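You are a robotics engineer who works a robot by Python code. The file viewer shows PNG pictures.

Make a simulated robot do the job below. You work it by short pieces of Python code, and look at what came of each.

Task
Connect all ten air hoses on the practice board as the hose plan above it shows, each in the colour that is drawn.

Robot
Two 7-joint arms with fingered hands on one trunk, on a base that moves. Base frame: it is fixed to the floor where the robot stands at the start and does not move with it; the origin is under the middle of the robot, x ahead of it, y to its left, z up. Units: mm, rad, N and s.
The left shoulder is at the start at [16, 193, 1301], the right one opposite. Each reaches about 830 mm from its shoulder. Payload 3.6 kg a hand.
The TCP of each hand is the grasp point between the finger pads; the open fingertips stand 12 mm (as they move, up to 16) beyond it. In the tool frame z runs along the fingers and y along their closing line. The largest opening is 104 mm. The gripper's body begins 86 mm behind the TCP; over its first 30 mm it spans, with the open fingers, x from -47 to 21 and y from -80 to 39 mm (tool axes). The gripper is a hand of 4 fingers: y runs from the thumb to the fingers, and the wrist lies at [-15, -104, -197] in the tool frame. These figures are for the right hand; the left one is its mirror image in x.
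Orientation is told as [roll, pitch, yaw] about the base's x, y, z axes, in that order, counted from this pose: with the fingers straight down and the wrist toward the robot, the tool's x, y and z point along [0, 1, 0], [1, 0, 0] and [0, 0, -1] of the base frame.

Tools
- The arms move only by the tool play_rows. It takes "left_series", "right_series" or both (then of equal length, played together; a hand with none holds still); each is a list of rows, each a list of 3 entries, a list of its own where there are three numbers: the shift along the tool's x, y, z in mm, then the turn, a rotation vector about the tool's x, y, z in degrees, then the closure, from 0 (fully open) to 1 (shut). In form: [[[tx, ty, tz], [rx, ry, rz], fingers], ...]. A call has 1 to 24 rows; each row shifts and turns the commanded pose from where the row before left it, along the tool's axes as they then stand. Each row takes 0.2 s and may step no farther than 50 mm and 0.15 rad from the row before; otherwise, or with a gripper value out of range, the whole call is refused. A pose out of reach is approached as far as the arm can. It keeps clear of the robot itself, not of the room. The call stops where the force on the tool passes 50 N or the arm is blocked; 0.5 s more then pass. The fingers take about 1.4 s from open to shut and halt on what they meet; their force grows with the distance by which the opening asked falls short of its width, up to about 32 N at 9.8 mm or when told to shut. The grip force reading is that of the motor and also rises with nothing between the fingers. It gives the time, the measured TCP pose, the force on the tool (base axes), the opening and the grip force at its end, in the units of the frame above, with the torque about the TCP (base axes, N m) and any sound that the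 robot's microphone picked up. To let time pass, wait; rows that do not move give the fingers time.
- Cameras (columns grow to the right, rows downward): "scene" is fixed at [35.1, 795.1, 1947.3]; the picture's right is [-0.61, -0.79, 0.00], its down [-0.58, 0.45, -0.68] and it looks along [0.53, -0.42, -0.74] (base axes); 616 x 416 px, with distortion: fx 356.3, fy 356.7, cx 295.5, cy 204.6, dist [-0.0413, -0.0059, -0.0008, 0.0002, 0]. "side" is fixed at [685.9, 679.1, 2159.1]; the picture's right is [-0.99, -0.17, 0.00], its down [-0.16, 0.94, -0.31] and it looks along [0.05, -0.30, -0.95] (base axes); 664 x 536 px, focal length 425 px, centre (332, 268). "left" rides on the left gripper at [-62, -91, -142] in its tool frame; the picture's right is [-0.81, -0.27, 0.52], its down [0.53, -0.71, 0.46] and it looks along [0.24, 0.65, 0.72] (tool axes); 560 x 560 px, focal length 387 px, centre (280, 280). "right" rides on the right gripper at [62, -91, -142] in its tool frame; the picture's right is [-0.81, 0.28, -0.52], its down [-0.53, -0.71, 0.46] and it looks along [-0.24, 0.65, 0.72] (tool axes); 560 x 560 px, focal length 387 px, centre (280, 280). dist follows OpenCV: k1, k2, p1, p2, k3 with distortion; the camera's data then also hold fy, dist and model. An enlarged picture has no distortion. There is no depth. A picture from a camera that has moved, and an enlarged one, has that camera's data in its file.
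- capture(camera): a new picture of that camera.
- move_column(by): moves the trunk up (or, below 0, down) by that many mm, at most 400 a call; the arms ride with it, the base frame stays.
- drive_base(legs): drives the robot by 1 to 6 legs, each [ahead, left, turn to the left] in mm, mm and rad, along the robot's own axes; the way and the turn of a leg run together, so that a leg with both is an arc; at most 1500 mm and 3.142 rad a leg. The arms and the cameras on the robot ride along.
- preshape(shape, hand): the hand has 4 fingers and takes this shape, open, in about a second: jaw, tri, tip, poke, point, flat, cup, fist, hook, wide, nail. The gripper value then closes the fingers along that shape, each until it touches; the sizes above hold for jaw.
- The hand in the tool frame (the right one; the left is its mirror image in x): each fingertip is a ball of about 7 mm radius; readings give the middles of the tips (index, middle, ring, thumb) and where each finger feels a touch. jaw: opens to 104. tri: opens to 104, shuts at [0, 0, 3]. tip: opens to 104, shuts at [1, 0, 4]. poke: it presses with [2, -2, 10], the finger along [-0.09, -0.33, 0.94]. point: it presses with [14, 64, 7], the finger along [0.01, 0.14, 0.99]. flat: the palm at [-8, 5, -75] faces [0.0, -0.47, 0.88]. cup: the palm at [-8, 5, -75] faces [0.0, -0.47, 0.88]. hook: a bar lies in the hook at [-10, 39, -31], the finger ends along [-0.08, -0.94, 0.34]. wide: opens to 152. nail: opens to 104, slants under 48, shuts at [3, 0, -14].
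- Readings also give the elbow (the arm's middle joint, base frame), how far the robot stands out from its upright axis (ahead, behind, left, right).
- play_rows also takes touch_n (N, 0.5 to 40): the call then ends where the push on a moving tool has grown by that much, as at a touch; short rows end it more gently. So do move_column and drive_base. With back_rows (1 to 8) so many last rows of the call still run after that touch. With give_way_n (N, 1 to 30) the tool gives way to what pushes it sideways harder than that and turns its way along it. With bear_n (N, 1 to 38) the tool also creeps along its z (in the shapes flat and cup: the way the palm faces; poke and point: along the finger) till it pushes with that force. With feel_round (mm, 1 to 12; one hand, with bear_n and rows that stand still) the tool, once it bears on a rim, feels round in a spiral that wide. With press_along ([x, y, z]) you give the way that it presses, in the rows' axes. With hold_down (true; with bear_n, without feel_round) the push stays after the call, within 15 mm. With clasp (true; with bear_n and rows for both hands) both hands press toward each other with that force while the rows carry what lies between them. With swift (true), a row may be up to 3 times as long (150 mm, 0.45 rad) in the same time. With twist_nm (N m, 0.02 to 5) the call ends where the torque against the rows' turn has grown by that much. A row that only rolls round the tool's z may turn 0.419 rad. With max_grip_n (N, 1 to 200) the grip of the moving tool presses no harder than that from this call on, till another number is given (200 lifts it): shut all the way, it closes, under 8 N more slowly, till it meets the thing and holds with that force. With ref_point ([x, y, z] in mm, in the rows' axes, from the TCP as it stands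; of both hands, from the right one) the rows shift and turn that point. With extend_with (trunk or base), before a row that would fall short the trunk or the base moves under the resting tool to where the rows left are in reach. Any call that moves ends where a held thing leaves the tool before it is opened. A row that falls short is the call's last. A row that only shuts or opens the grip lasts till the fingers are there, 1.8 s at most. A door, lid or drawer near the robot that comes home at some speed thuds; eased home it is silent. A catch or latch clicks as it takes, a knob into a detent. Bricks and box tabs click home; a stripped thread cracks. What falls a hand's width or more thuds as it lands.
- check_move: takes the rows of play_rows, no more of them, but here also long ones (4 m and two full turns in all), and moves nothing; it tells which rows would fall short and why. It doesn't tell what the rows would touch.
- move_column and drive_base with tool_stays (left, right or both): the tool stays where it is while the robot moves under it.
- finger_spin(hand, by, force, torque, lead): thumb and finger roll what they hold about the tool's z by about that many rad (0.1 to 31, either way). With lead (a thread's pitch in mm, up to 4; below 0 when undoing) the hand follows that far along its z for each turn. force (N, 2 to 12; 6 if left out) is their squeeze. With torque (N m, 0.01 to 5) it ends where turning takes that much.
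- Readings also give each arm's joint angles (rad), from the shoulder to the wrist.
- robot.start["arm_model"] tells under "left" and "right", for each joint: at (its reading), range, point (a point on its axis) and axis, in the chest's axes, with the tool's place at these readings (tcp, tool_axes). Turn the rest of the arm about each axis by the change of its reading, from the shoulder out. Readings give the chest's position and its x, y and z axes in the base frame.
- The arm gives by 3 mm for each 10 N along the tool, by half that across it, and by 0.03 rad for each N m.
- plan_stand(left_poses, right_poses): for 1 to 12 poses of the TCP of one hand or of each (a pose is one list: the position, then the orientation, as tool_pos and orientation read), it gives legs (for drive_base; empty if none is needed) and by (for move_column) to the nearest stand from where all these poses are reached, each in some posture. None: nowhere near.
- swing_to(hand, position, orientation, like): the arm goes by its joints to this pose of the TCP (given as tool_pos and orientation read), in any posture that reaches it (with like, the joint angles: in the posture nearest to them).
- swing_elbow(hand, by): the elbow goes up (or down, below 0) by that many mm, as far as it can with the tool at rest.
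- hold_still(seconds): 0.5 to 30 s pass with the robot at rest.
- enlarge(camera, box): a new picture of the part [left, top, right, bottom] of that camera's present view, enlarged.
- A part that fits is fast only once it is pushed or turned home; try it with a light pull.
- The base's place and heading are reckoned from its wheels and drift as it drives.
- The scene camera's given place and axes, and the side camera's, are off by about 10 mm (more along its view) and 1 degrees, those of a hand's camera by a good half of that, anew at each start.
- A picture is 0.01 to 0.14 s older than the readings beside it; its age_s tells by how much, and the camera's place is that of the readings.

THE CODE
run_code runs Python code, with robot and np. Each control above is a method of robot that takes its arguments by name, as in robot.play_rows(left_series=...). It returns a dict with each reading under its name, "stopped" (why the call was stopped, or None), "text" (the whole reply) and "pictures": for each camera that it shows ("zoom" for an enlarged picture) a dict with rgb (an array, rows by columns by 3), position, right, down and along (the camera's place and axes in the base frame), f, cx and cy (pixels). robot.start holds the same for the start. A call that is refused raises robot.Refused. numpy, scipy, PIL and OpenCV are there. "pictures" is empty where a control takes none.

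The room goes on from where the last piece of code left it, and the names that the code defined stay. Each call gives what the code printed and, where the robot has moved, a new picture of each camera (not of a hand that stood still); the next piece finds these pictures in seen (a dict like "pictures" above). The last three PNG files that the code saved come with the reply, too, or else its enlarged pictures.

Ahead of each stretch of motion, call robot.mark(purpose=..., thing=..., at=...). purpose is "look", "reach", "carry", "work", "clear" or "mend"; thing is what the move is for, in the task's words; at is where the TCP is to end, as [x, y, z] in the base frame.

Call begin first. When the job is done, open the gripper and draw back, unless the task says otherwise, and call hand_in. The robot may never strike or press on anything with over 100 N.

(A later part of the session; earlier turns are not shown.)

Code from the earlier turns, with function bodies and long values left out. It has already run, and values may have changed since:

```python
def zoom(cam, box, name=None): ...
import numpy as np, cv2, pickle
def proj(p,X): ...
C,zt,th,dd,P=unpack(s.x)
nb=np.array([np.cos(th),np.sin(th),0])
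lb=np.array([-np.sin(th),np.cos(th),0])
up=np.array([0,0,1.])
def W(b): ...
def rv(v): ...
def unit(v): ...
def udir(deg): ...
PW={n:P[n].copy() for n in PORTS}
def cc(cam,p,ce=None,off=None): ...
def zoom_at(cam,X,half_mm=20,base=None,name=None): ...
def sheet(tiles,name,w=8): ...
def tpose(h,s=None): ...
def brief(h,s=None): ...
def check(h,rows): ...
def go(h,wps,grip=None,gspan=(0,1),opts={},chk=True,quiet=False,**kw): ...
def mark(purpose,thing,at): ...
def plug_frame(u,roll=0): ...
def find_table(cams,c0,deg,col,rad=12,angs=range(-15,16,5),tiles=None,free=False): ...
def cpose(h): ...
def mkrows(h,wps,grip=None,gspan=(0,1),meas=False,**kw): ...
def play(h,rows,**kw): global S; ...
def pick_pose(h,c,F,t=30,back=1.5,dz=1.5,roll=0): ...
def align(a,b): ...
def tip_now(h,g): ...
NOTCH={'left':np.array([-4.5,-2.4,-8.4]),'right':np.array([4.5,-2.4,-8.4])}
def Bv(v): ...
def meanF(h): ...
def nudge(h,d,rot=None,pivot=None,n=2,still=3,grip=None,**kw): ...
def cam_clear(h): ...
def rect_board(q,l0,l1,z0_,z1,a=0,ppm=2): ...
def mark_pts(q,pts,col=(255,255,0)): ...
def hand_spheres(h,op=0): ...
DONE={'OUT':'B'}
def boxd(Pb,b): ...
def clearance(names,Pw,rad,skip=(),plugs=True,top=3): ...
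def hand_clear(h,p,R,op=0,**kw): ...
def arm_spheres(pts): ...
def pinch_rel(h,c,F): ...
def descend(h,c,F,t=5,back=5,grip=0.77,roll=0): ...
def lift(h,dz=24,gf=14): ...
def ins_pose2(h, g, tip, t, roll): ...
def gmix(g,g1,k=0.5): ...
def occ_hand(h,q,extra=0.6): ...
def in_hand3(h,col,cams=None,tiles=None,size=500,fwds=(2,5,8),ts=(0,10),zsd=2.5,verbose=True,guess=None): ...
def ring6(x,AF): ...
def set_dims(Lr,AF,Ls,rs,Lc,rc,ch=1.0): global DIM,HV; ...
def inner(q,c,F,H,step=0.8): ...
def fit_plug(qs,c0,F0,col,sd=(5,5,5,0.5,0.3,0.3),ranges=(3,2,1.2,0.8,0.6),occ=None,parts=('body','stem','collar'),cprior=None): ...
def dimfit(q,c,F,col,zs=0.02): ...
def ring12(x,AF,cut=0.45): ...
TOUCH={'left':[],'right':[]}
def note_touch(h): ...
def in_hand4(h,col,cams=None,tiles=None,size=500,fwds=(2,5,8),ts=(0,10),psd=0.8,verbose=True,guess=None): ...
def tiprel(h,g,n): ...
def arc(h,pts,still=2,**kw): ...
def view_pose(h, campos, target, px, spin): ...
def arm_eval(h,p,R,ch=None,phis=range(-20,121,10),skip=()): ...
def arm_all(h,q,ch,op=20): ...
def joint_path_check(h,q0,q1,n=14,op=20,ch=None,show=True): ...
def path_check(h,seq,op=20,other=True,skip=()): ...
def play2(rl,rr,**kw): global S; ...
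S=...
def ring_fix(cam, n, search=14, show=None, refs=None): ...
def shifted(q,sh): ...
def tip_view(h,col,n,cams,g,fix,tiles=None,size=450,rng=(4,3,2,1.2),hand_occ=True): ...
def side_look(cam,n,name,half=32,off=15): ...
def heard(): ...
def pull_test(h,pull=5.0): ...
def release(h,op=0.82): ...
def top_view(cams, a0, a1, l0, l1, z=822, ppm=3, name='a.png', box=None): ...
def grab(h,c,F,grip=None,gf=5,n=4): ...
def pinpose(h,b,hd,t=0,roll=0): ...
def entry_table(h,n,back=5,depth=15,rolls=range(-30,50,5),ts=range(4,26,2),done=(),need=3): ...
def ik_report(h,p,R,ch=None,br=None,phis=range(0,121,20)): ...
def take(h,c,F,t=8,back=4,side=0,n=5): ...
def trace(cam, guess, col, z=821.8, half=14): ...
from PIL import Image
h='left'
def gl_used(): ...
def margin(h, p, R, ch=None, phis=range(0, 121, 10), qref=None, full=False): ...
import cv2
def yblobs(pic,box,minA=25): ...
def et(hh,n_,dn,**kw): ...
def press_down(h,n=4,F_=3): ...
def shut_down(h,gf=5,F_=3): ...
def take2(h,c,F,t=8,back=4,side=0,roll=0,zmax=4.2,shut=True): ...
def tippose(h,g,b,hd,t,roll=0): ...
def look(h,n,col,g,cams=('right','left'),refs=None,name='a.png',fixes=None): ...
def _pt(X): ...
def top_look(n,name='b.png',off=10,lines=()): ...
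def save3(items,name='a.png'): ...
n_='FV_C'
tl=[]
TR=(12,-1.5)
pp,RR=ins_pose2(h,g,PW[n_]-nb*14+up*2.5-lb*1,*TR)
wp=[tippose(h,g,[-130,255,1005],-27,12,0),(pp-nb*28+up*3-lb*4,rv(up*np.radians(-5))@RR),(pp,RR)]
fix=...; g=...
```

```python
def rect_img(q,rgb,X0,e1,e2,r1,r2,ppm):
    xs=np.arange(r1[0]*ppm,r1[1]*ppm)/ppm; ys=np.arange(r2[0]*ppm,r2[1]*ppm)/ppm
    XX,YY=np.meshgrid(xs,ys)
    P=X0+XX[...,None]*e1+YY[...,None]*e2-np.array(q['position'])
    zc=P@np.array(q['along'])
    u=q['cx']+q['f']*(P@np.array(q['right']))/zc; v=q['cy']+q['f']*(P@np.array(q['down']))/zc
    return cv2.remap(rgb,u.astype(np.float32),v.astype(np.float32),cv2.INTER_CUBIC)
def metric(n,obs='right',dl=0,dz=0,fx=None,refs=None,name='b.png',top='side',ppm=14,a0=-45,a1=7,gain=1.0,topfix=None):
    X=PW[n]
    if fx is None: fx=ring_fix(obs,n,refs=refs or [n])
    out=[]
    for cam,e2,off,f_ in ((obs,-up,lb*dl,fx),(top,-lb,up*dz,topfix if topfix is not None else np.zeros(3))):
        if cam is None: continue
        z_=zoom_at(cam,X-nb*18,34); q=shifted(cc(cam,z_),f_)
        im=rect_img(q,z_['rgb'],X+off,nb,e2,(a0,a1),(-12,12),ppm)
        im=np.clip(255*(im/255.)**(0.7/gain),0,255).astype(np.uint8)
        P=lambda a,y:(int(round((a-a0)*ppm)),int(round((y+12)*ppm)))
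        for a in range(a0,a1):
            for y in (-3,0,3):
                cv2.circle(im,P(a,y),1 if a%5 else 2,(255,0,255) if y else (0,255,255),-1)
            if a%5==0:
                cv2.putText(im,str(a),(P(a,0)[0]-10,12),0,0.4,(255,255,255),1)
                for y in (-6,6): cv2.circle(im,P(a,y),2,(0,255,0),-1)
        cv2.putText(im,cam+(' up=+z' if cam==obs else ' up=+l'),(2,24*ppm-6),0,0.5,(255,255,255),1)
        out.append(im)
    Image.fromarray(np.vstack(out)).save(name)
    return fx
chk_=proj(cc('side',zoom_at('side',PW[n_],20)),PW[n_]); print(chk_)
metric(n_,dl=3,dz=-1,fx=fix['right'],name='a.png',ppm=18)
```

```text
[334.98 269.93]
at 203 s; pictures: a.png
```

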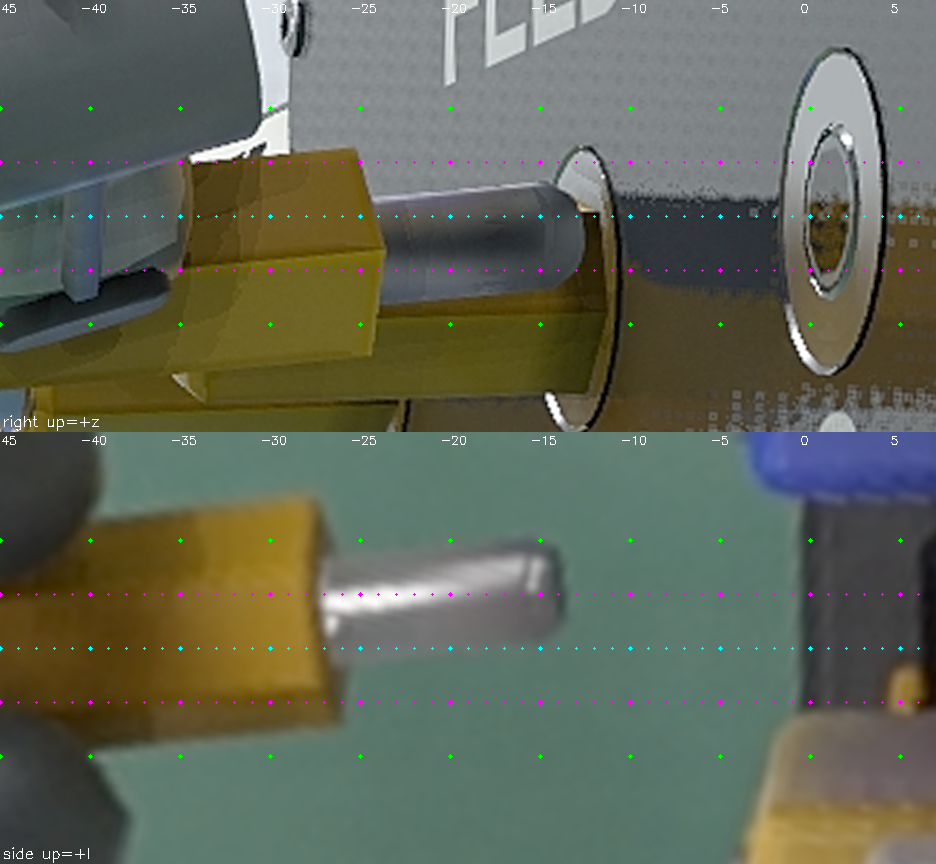

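```python
def set_g(h,n,tip,hd,pit):
    p,R=tpose(h)
    u=unit(udir(hd)*np.cos(np.radians(pit))+up*np.sin(np.radians(pit)))
    T=PW[n]+Bv(np.array(tip,float))
    F=plug_frame(u)
    return (R.T@(T-25*u-p),R.T@F)
g=set_g(h,n_,[-13.7,3.3,-1.2],4.5,3.5)
print(g[0],tiprel(h,g,n_))
mark('work','yellow hose',tpose(h)[0]+nb*28)
nudge(h,[10,-3.0,1.0],rot=[0,1.5,-4],pivot=tip_now(h,g),n=3,still=2)
print('by pose',tiprel(h,g,n_))
fx=metric(n_,refs=['FV_P'],name='a.png',ppm=18)
```

```text
[-10.39  -0.87  -8.56] [-13.7   3.3  -1.2]
moved [10.02 -2.02  2.5 ] F [ 0.47 -0.26 -0.21] gf 6.2 w 5.2 tips [-4.1, 7.8, -13.7] [-3.8, -13.0, -14.4]  []
by pose [-3.39 -1.06  0.39]
ring fix right [('FV_P', 84)] [ 0.37 -0.11 -0.22]
at 204 s; pictures: scene, left, side, a.png
```

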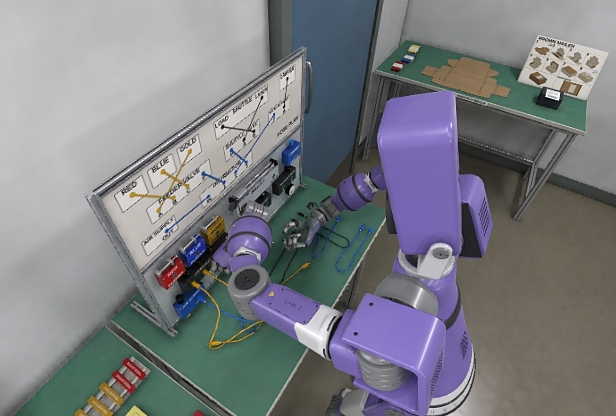

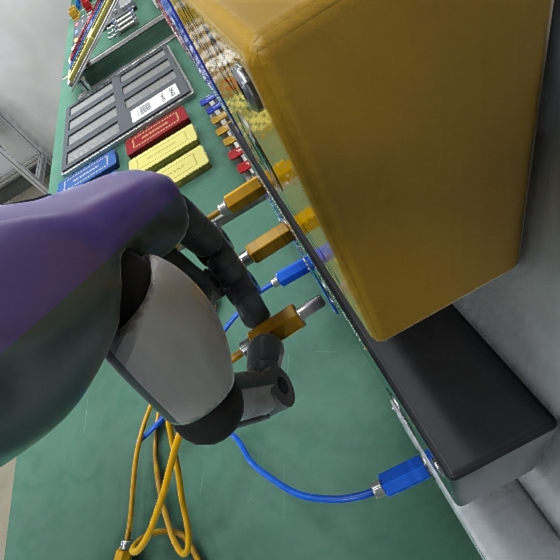

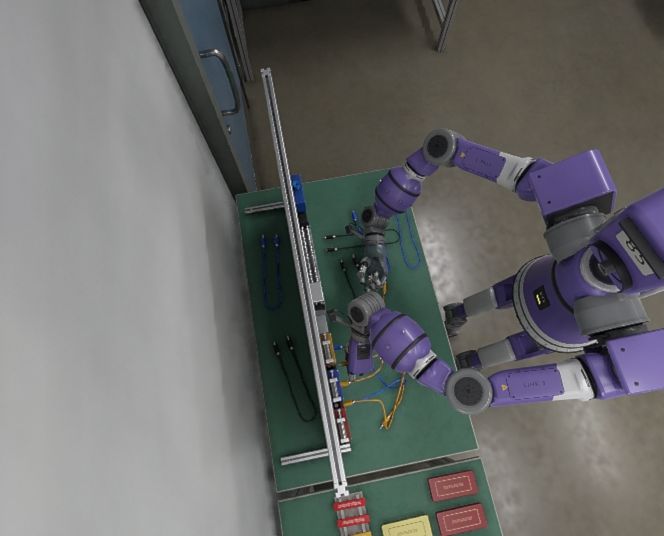

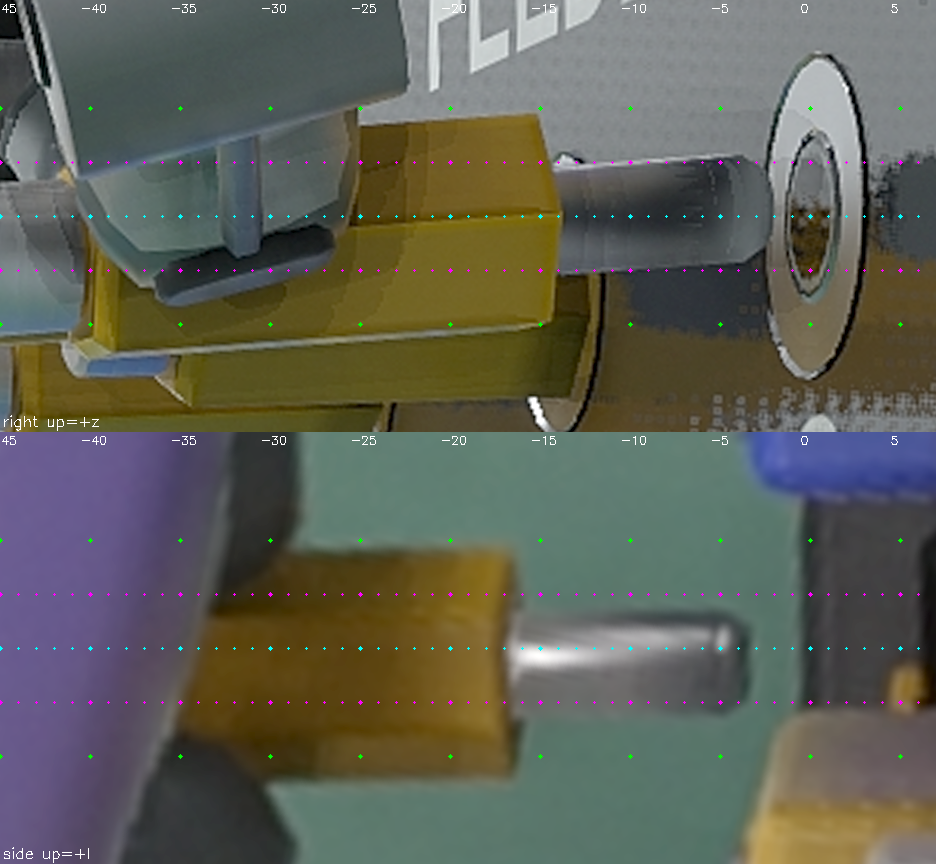

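```python
g=set_g(h,n_,[-3.4,-0.8,0.4],0,3)
nudge(h,[10,0.6,0.2],n=3,still=3,touch_n=10)
print(S['stopped'],'by pose',tiprel(h,g,n_),S.get(h+'_touch'))
fx=metric(n_,refs=['FV_P'],name='a.png',ppm=18)
p,R=tpose(h)
for dt in (0,-2,-3,-4):
    R2=rv(lb*np.radians(dt))@R
    print(dt,hand_clear(h,p+nb*10+up*1,R2,5))
```

```text
moved [7.96 2.48 1.5 ] F [-3.84  1.66 -0.53] gf 14.0 w 4.9 tips [-6.2, 9.0, -12.5] [-3.3, -12.1, -14.9]  []
None by pose [4.55 1.78 1.97] [[-8.5, 4.3, -8.1], None, None, [-3.7, -7.6, -9.3]]
ring fix right [('FV_P', 83)] [ 0.33 -0.1  -0.19]
0 [(5.3, 'SHUT', 'cam'), (6.0, 'plugFV_B', 'i'), (7.1, 'PANEL', 'cam')]
-2 [(5.3, 'SHUT', 'cam'), (6.1, 'plugFV_B', 'i'), (9.3, 'FV', 'iPIP')]
-3 [(5.3, 'SHUT', 'cam'), (6.1, 'plugFV_B', 'i'), (9.9, 'FV', 'iPIP')]
-4 [(5.5, 'SHUT', 'cam'), (6.1, 'plugFV_B', 'i'), (10.5, 'FV', 'iPIP')]
at 206 s; pictures: scene, left, side, a.png
```

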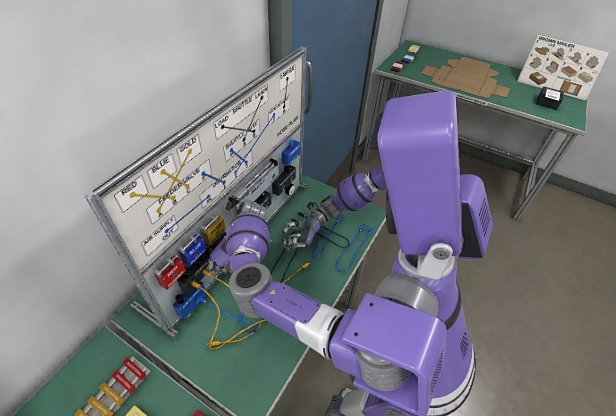

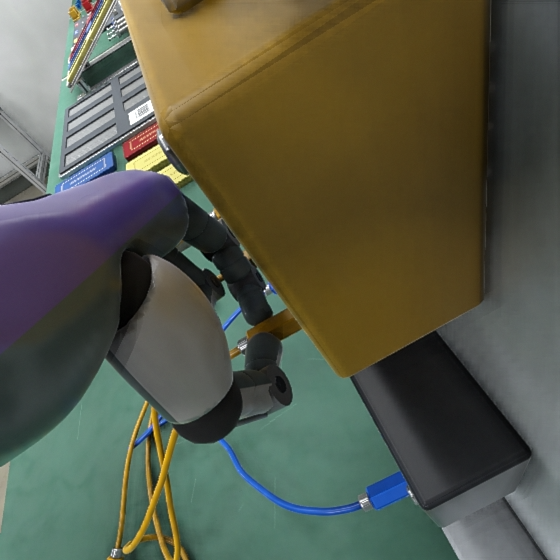

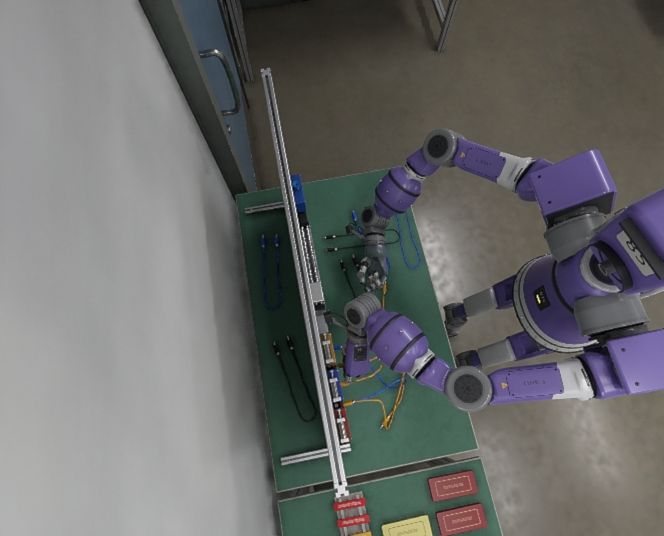

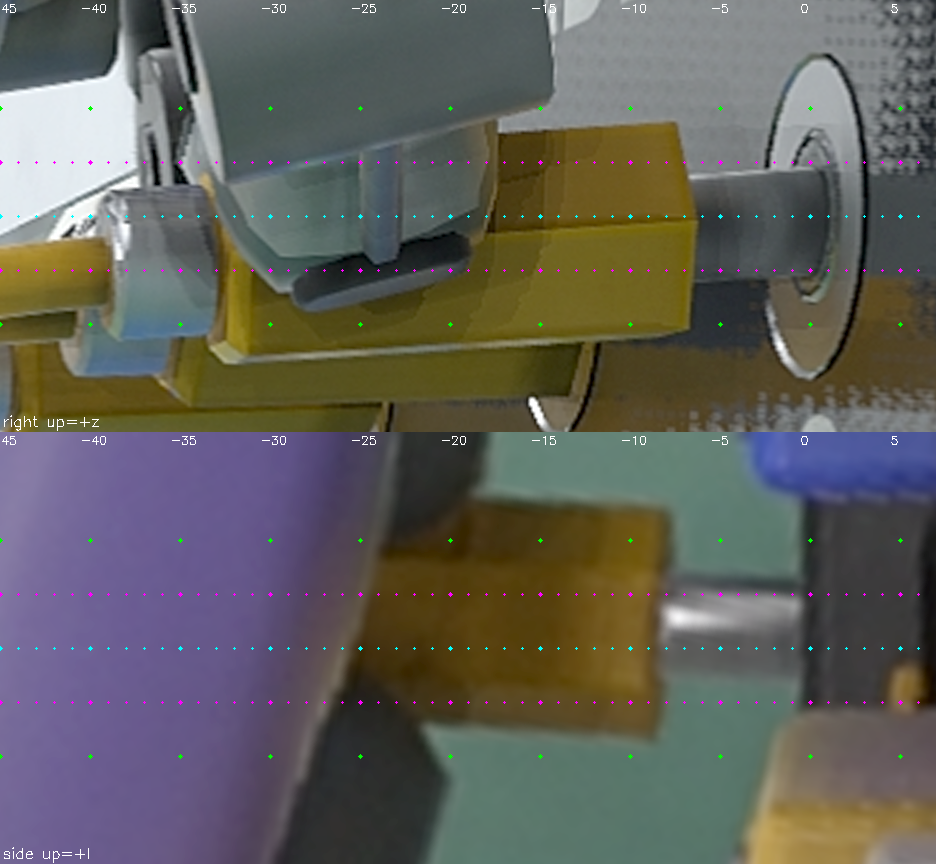

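```python
p,R=tpose(h)
nudge(h,[14,-1.5,1.5],rot=[0,-0.5,0],pivot=p+R@NOTCH[h],n=5,still=3,max_grip_n=32)
print(S['stopped'],'by pose',tiprel(h,g,n_)); print(hand_clear(h,*tpose(h),4))
fx=metric(n_,refs=['FV_P'],name='a.png',ppm=18)
```

```text
moved [11.66 -3.06 -0.1 ] F [-11.99   3.19   1.11] gf 32.0 w 3.3 tips [-4.0, 9.9, -13.0] [-3.6, -10.8, -14.6]  ['heard: snap']
None by pose [16.17 -1.26  2.  ]
[(2.2, 'SHUT', 'cam'), (6.0, 'PANEL', 'cam'), (6.6, 'FV', 'iPIP')]
ring fix right [('FV_P', 85)] [ 1.21 -0.6   1.22]
at 207 s; pictures: scene, left, side, a.png
```

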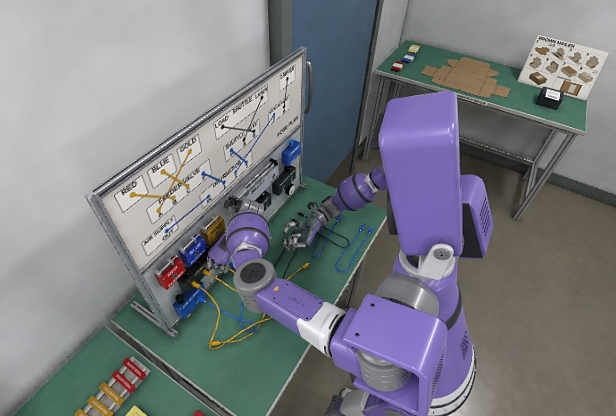

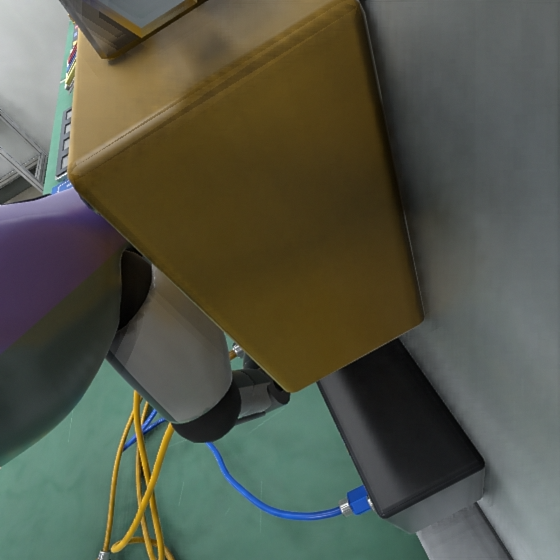

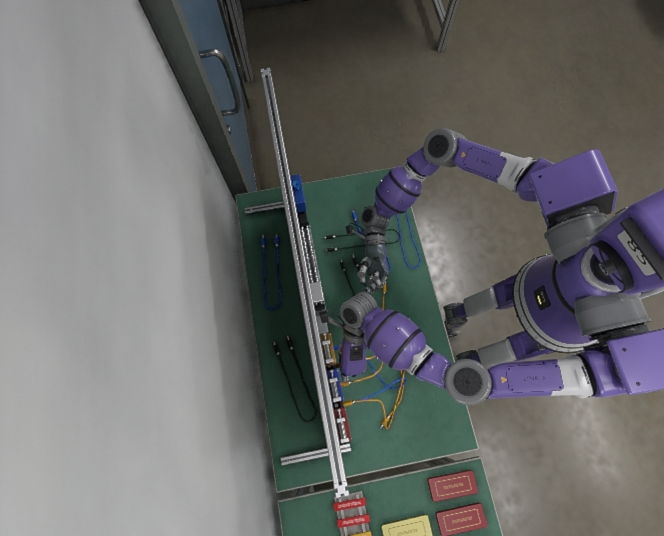

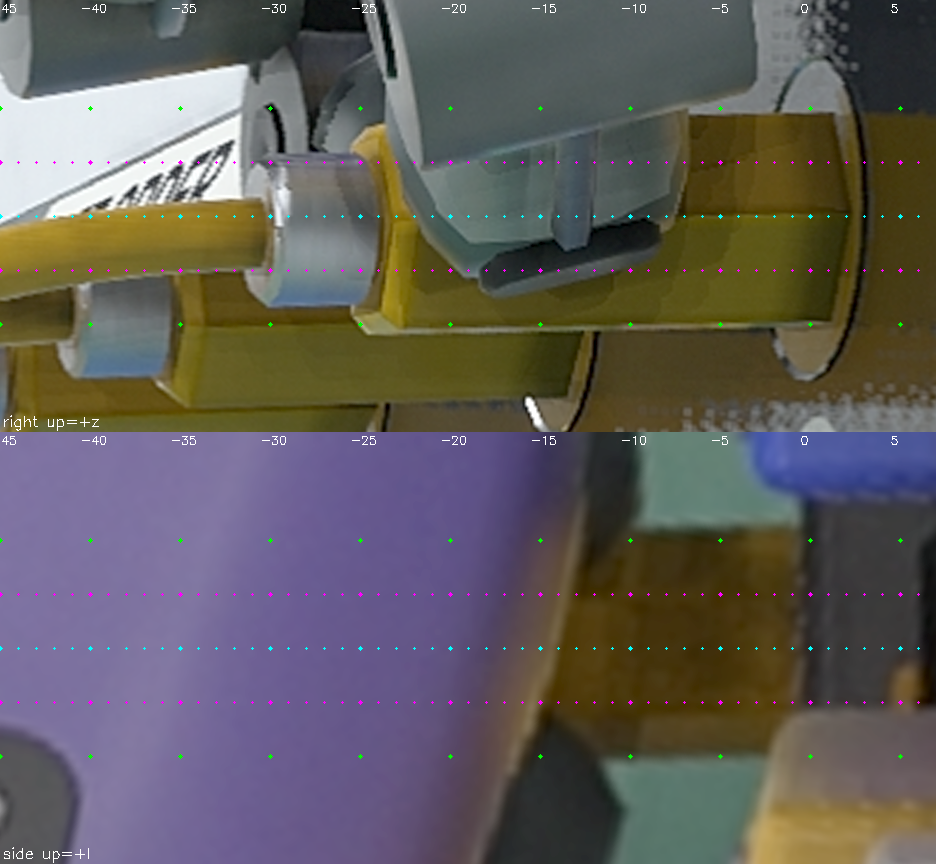

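```python
pull_test(h)
DONE['FV_C']=1
fx=metric(n_,refs=['FV_P'],name='a.png',ppm=14)
pr_,Rr_=cpose('right')
pr2=pr_+Bv(np.array([0,-75,85.]))
print(margin('right',pr2,Rr_),hand_clear('right',pr2,Rr_,16))
rr=mkrows('right',[(pr2,Rr_)])[0]; print(check('right',rr))
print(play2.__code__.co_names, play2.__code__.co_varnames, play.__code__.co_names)
```

```text
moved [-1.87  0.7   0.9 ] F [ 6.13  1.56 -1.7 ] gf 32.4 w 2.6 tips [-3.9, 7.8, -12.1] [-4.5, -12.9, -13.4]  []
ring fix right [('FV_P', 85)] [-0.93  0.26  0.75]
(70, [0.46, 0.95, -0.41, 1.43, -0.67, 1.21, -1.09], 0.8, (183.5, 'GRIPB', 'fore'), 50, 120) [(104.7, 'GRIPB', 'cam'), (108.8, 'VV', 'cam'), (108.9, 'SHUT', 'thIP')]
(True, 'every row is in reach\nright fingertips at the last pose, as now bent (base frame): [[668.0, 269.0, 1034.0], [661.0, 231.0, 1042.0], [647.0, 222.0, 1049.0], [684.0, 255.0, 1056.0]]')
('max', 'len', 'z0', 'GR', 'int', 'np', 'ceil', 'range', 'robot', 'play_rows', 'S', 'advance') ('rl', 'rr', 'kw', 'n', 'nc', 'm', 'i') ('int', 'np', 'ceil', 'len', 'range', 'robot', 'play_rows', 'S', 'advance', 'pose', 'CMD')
at 208 s; pictures: scene, side, a.png
```

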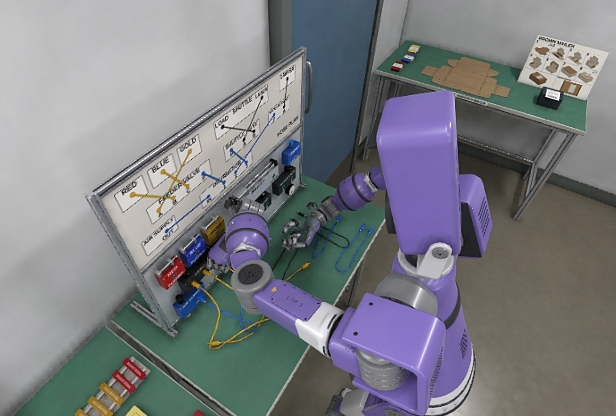

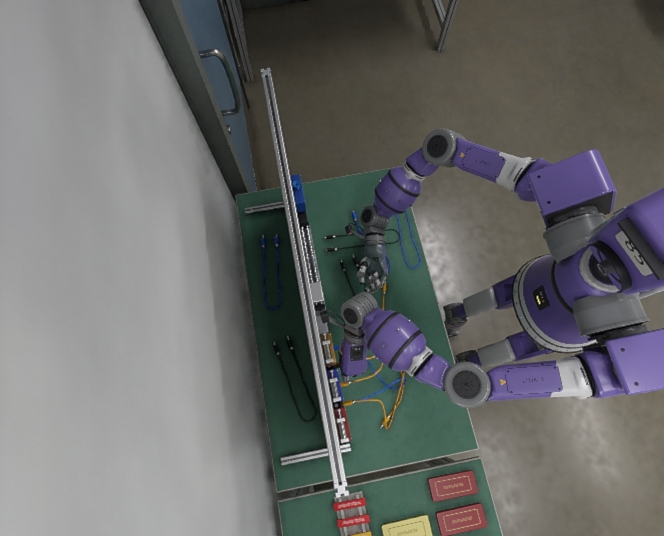

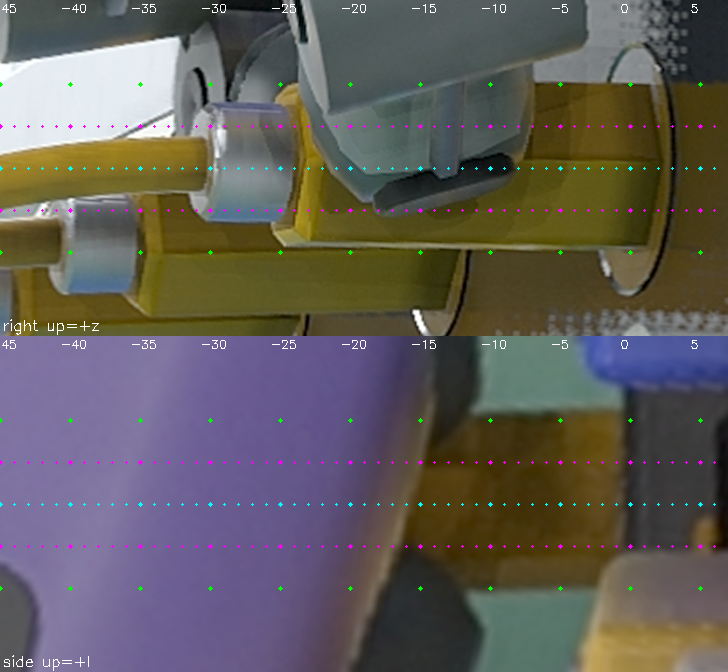

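```python
mark('clear','yellow hose',tpose(h)[0]-nb*60+up*50)
release(h)
pc_,Rc_=cpose(h)
wp=[(pc_-nb*26+up*2,Rc_),(pc_-nb*55+up*38-lb*8,rv(up*np.radians(-8))@Rc_),pinpose(h,[-165,215,1015],-55,12,0),pinpose(h,[-212,125,915],-100,12,0)]
for w_ in wp: print(margin(h,*w_),hand_clear(h,*w_,20)[0])
rl=mkrows(h,wp,grip=0.80)[0]; print(check(h,rl)[0],len(rl))
rr=mkrows('right',[(pr2,Rr_)],ds=15)[0]; print(len(rr))
mark('reach','yellow hose',W([-209,77,812]))
play2(rl,rr)
brief('left'); brief('right')
top_view(['side'],-420,0,0,520,ppm=2.0,name='a.png')
tl=[]
c1,F1=find_table(['left'],W([-209,73,zt]),-107,'Y',rad=14,tiles=tl)
sheet(tl,'b.png',3)
```

```text
(110, [1.72, 0.02, -2.0, 1.14, 1.24, -1.68, 2.73], 0.27, (74.4, 'GOLD', 'fore'), 0, 120) (12.0, 'plugFV_B', 'iDIP')
(110, [1.82, 0.11, -1.98, 1.43, 1.24, -1.72, 2.77], 0.24, (121.7, 'GOLD', 'fore'), 90, 120) (49.8, 'plugFV_C', 'i')
(100, [1.73, 0.2, -1.89, 1.95, 0.84, -1.66, 2.52], 0.35, (217.6, 'PANEL', 'upper'), 0, 120) (107.5, 'plugFV_C', 'iPIP')
(70, [1.16, 0.24, -1.65, 1.84, 0.3, -1.3, 1.63], 0.64, (212.7, 'TABLE', 'fore'), 0, 120) (86.5, 'TABLE', 'th')
True 15
9
left t 213.5 tcp [-213.14  124.8   897.2 ] F(a,l,z) [-0.21  0.29  0.5 ] w 20.4 gf 0.1 tips [-3.2, 17.0, -13.5] [-1.6, -18.4, -14.7] q [ 1.46  0.17 -1.97  1.84  0.42 -1.18  1.96] el [-270.  464. 1195.] stopped: None
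   | left joints allow a turn about the tool's z of: [6.283, -1.92] | right joints allow a turn about the tool's z of: [1.047, -0.873]
right t 213.5 tcp [-124.14   21.66 1054.1 ] F(a,l,z) [-0.21  0.29  0.1 ] w 16.0 gf 0.1 tips [2.9, 15.4, -13.9] [3.2, -15.9, -14.5] q [ 1.4   1.18 -1.88  1.44  0.17  1.08 -1.66] el [-432. -225. 1235.] stopped: None
   | left joints allow a turn about the tool's z of: [6.283, -1.92] | right joints allow a turn about the tool's z of: [1.047, -0.873]
plug [-207.38   73.22  825.48] hdg -109.5 pitch -0.0 roll -1 score 0.92 inl 123/130
at 213 s; pictures: scene, right, left, side, a.png, b.png
```

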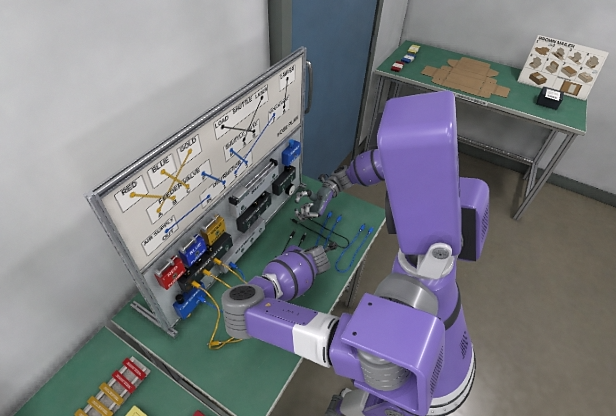

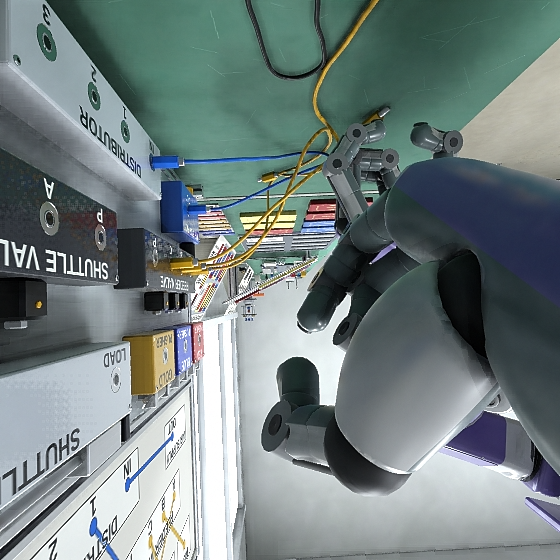

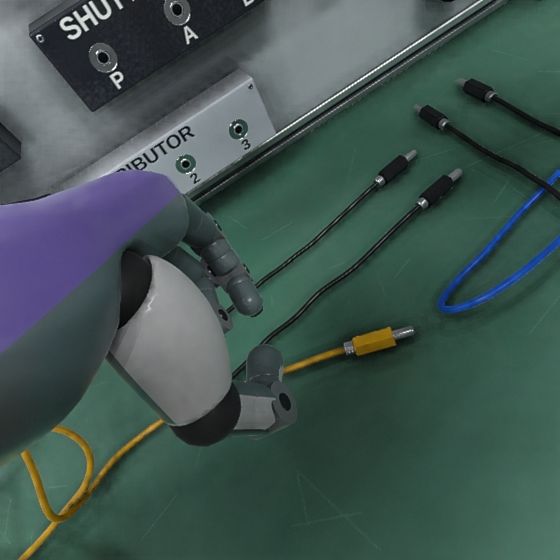

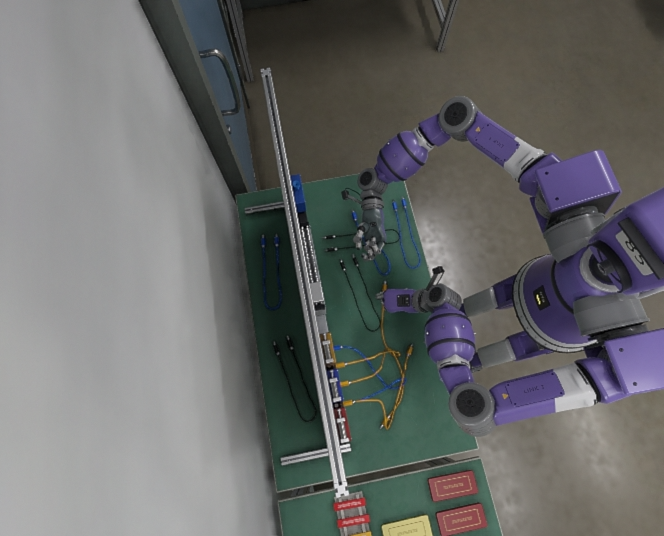

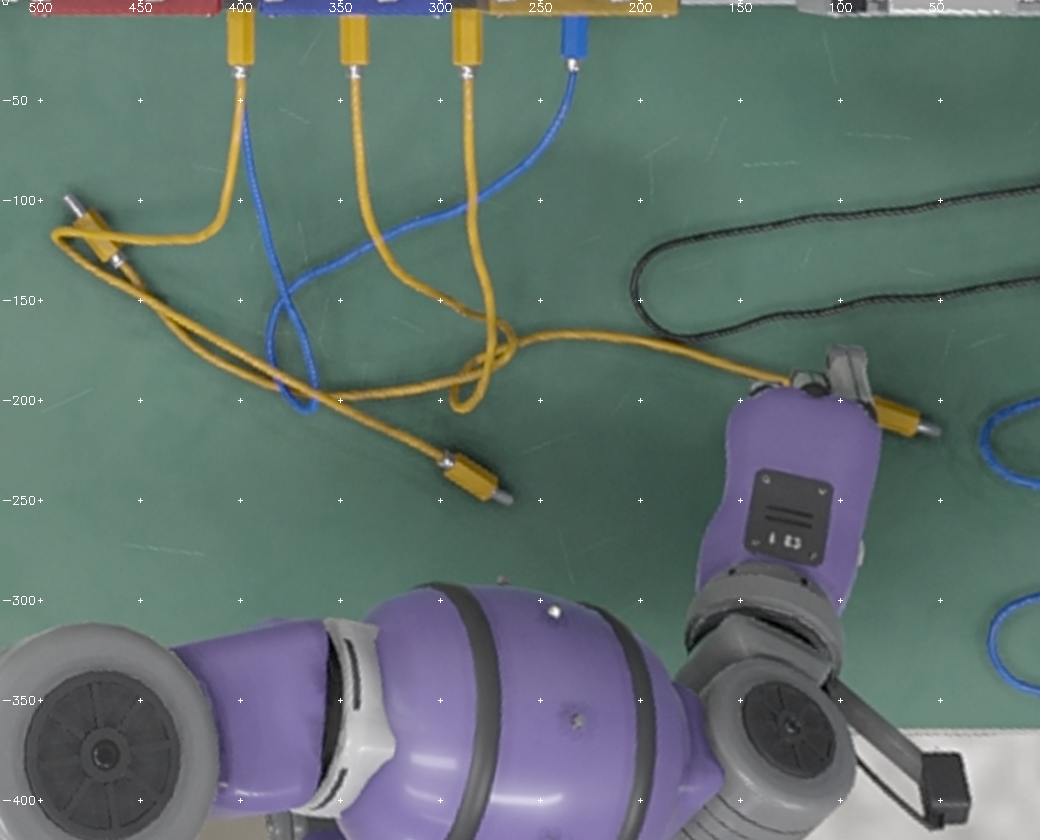

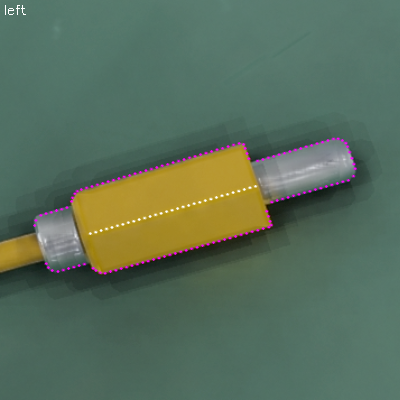

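```python
def take3(h,c,F,t=12,back=6,side=0,roll=-1.5,zmax=4.8,hover=20):
    p,R=pick_pose(h,c+F[:,1]*side,F,t=t,back=back,roll=roll)
    go(h,[(p+up*hover,R),(p+up*2.5,R)],ds=22,blend=0.5,meas=True,quiet=True)
    pr=pinch_rel(h,c,F)
    print('low: pinch rel',np.round(pr,1),S[h+'_contact_force'],S['stopped'])
    if abs(pr[1]-side)>3.2 or abs(pr[0]+back)>3.5: print('OFF TARGET'); return False
    press_down(h,5)
    pr=pinch_rel(h,c,F)
    print('pressed: pinch rel',np.round(pr,1),meanF(h),S.get(h+'_touch'))
    if pr[2]>zmax:
        print('NOT SHUT'); return False
    shut_down(h)
    print('shut: pinch rel',np.round(pinch_rel(h,c,F),1),'w',S[h+'_grip_width'],'gf',S[h+'_gripper_force'],S[h+'_fingertips'][0],S[h+'_fingertips'][3],S.get(h+'_touch'))
    TOUCH[h]=[]; note_touch(h)
    return True
ok=take3(h,c1,F1)
zoom('left',[180,250,380,450],'a.png')
n_='BLUE'
gN=(np.array([-9.5,-1.5,-8.6]),g[1])
for ro in (-10,0,10,20,30):
    pi_,Ri_=ins_pose2(h,gN,PW[n_]+nb*16,13,ro); pp_,RR_=ins_pose2(h,gN,PW[n_]-nb*45,13,ro)
    print(ro,margin(h,pi_,Ri_),margin(h,pp_,RR_),hand_clear(h,pi_,Ri_,5)[:2])
```

```text
low: pinch rel [-4.2  0.8  4. ] [0.3, -0.8, -0.1] None
pressed: pinch rel [-6.1  0.8  2. ] [-0.12 -0.01  1.42] [None, None, None, [2.1, -19.7, -7.8]]
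shut: pinch rel [-6.2  0.3  2.1] w 8.1 gf 5.5 [-2.9, 9.4, -13.6] [-3.0, -12.9, -16.4] [[-3.4, 5.6, -12.1], None, None, [-2.4, -8.0, -13.3]]
-10 (120, [1.92, 0.07, -2.1, 1.18, 1.3, -1.76, 2.6], 0.25, (71.8, 'PANEL', 'fore'), 0, 120) (120, [1.99, 0.15, -2.1, 1.51, 1.36, -1.82, 2.83], 0.17, (124.2, 'PANEL', 'fore'), 110, 120) [(7.4, 'BLUE', 'i'), (9.0, 'RED', 'iPIP')]
0 (120, [1.98, 0.16, -2.09, 1.27, 1.39, -1.63, 2.64], 0.36, (72.3, 'PANEL', 'fore'), 0, 120) (110, [1.93, 0.29, -1.95, 1.59, 1.3, -1.79, 2.83], 0.18, (124.8, 'PANEL', 'fore'), 100, 120) [(7.3, 'RED', 'iPIP'), (7.4, 'BLUE', 'i')]
10 (100, [1.82, 0.32, -1.77, 1.34, 1.21, -1.7, 2.6], 0.31, (72.8, 'PANEL', 'fore'), 70, 120) (100, [1.84, 0.42, -1.78, 1.66, 1.24, -1.76, 2.8], 0.2, (126.0, 'PANEL', 'fore'), 80, 120) [(6.7, 'RED', 'iPIP'), (7.4, 'BLUE', 'i')]
20 (90, [1.72, 0.42, -1.58, 1.4, 1.17, -1.66, 2.57], 0.35, (74.1, 'PANEL', 'fore'), 60, 120) (90, [1.72, 0.54, -1.59, 1.71, 1.2, -1.73, 2.76], 0.24, (127.9, 'PANEL', 'fore'), 70, 120) [(6.6, 'RED', 'iPIP'), (7.4, 'BLUE', 'i')]
30 (80, [1.6, 0.5, -1.38, 1.44, 1.15, -1.63, 2.52], 0.38, (75.9, 'PANEL', 'fore'), 40, 120) (80, [1.57, 0.62, -1.37, 1.75, 1.16, -1.7, 2.7], 0.3, (130.4, 'PANEL', 'fore'), 60, 120) [(6.6, 'RED', 'iPIP'), (7.4, 'BLUE', 'i')]
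at 218 s; pictures: scene, left, side, a.png
```

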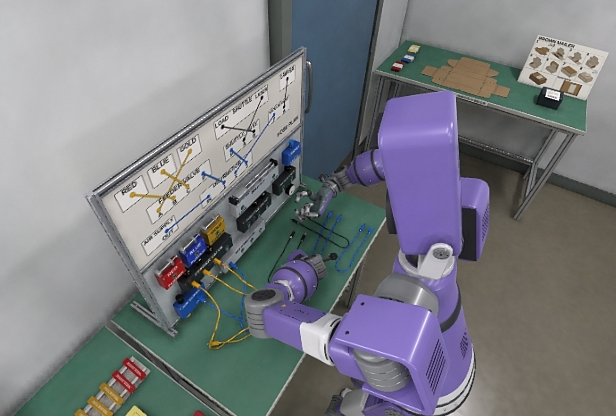

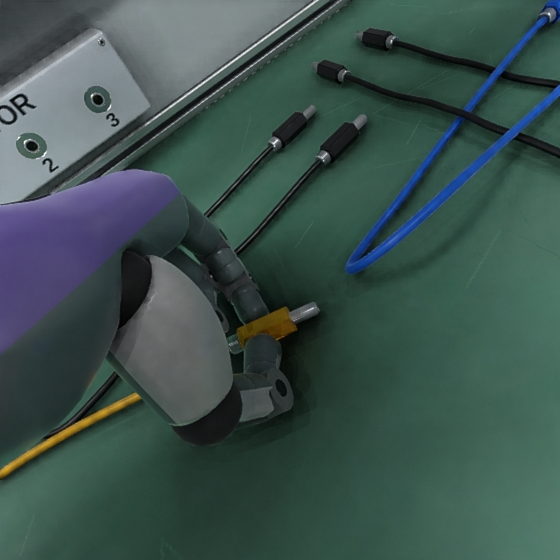

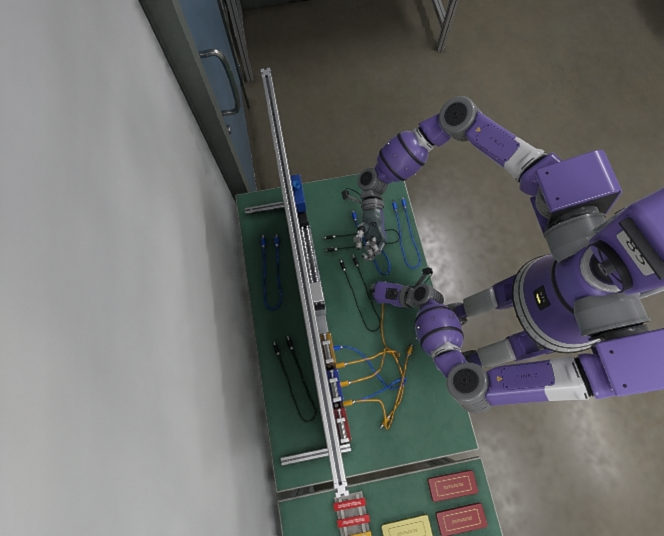

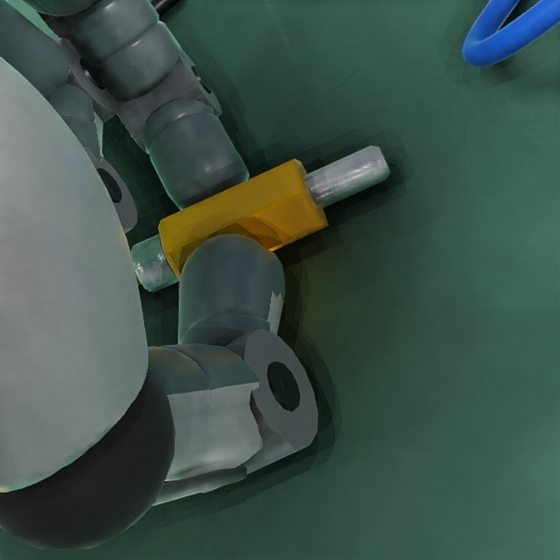

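```python
mark('carry','yellow hose',PW[n_]-nb*15)
lift(h,dz=16,gf=14)
wp=[pinpose(h,[-270,95,875],-90,12,0),pinpose(h,[-275,150,1010],-70,12,8)]
for w_ in wp: print(margin(h,*w_),path_check(h,[w_],op=10)[1])
go(h,wp,ds=28)
TOUCH[h]=[];note_touch(h)
tl=[]
g=in_hand4(h,'Y',tiles=tl,fwds=(2,5,8))
sheet(tl,'a.png',3)
top_view(['side'],-420,0,0,520,ppm=2.0,name='b.png')
save3([('right',W([-170,290,900]),130)],'c.png')
```

```text
left t 218.8 tcp [-205.09   78.79  828.2 ] F(a,l,z) [ 0.06 -0.98 -0.5 ] w 5.5 gf 6.1 tips [-4.1, 8.4, -13.3] [-3.5, -13.8, -14.7] q [ 1.3   0.04 -2.    1.51  0.31 -0.92  1.81] el [-292.  428. 1148.] stopped: None
   | left_touch: [[-1.3, 3.2, -10.5], -, -, [-2.9, -7.9, -11.6]] | left joints allow a turn about the tool's z of: [1.92, -1.396]
(70, [1.12, 0.06, -1.84, 1.77, 0.2, -1.48, 2.0], 0.46, (176.4, 'TABLE', 'fore'), 0, 120) (115, 'iMCP', 'iPIP', 0)
(100, [1.74, 0.05, -1.91, 2.13, 0.92, -1.6, 2.6], 0.39, (215.4, 'PANEL', 'upper'), 70, 120) (115, 'wrist', 'upper', 0)
left t 221.3 tcp [-277.2   149.07  994.9 ] F(a,l,z) [1.03 0.47 0.8 ] w 4.7 gf 6.0 tips [-5.3, 7.6, -13.7] [-3.5, -13.8, -14.7] q [ 1.36  0.12 -1.64  2.13  0.66 -1.89  2.31] el [-276.  451. 1178.] stopped: None
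   | left_touch: [[-3.1, 3.2, -9.6], -, -, [-2.3, -8.0, -9.5]] | left joints allow a turn about the tool's z of: [4.189, -0.698]
   rows 10 err [-0.4 -0.1 -0.5] [ 0.28 -0.12 -0.33]
in hand ['left'] seat [-3.3  -2.4  -9.55] c [-7.41 -3.47 -8.26] tip [-32.26  -3.01  -5.6 ] tilt 6.1 yaw 1.1 | tip world [-268.22  119.97 1007.3 ] hdg -68.5 pitch 5.6 score 133 inl 106/170
    runners-up [(133, -0.0), (133, 0.0), (133, 0.0), (133, -0.0), (133, -0.0)]
at 221 s; pictures: scene, left, side, a.png, b.png, c.png
```

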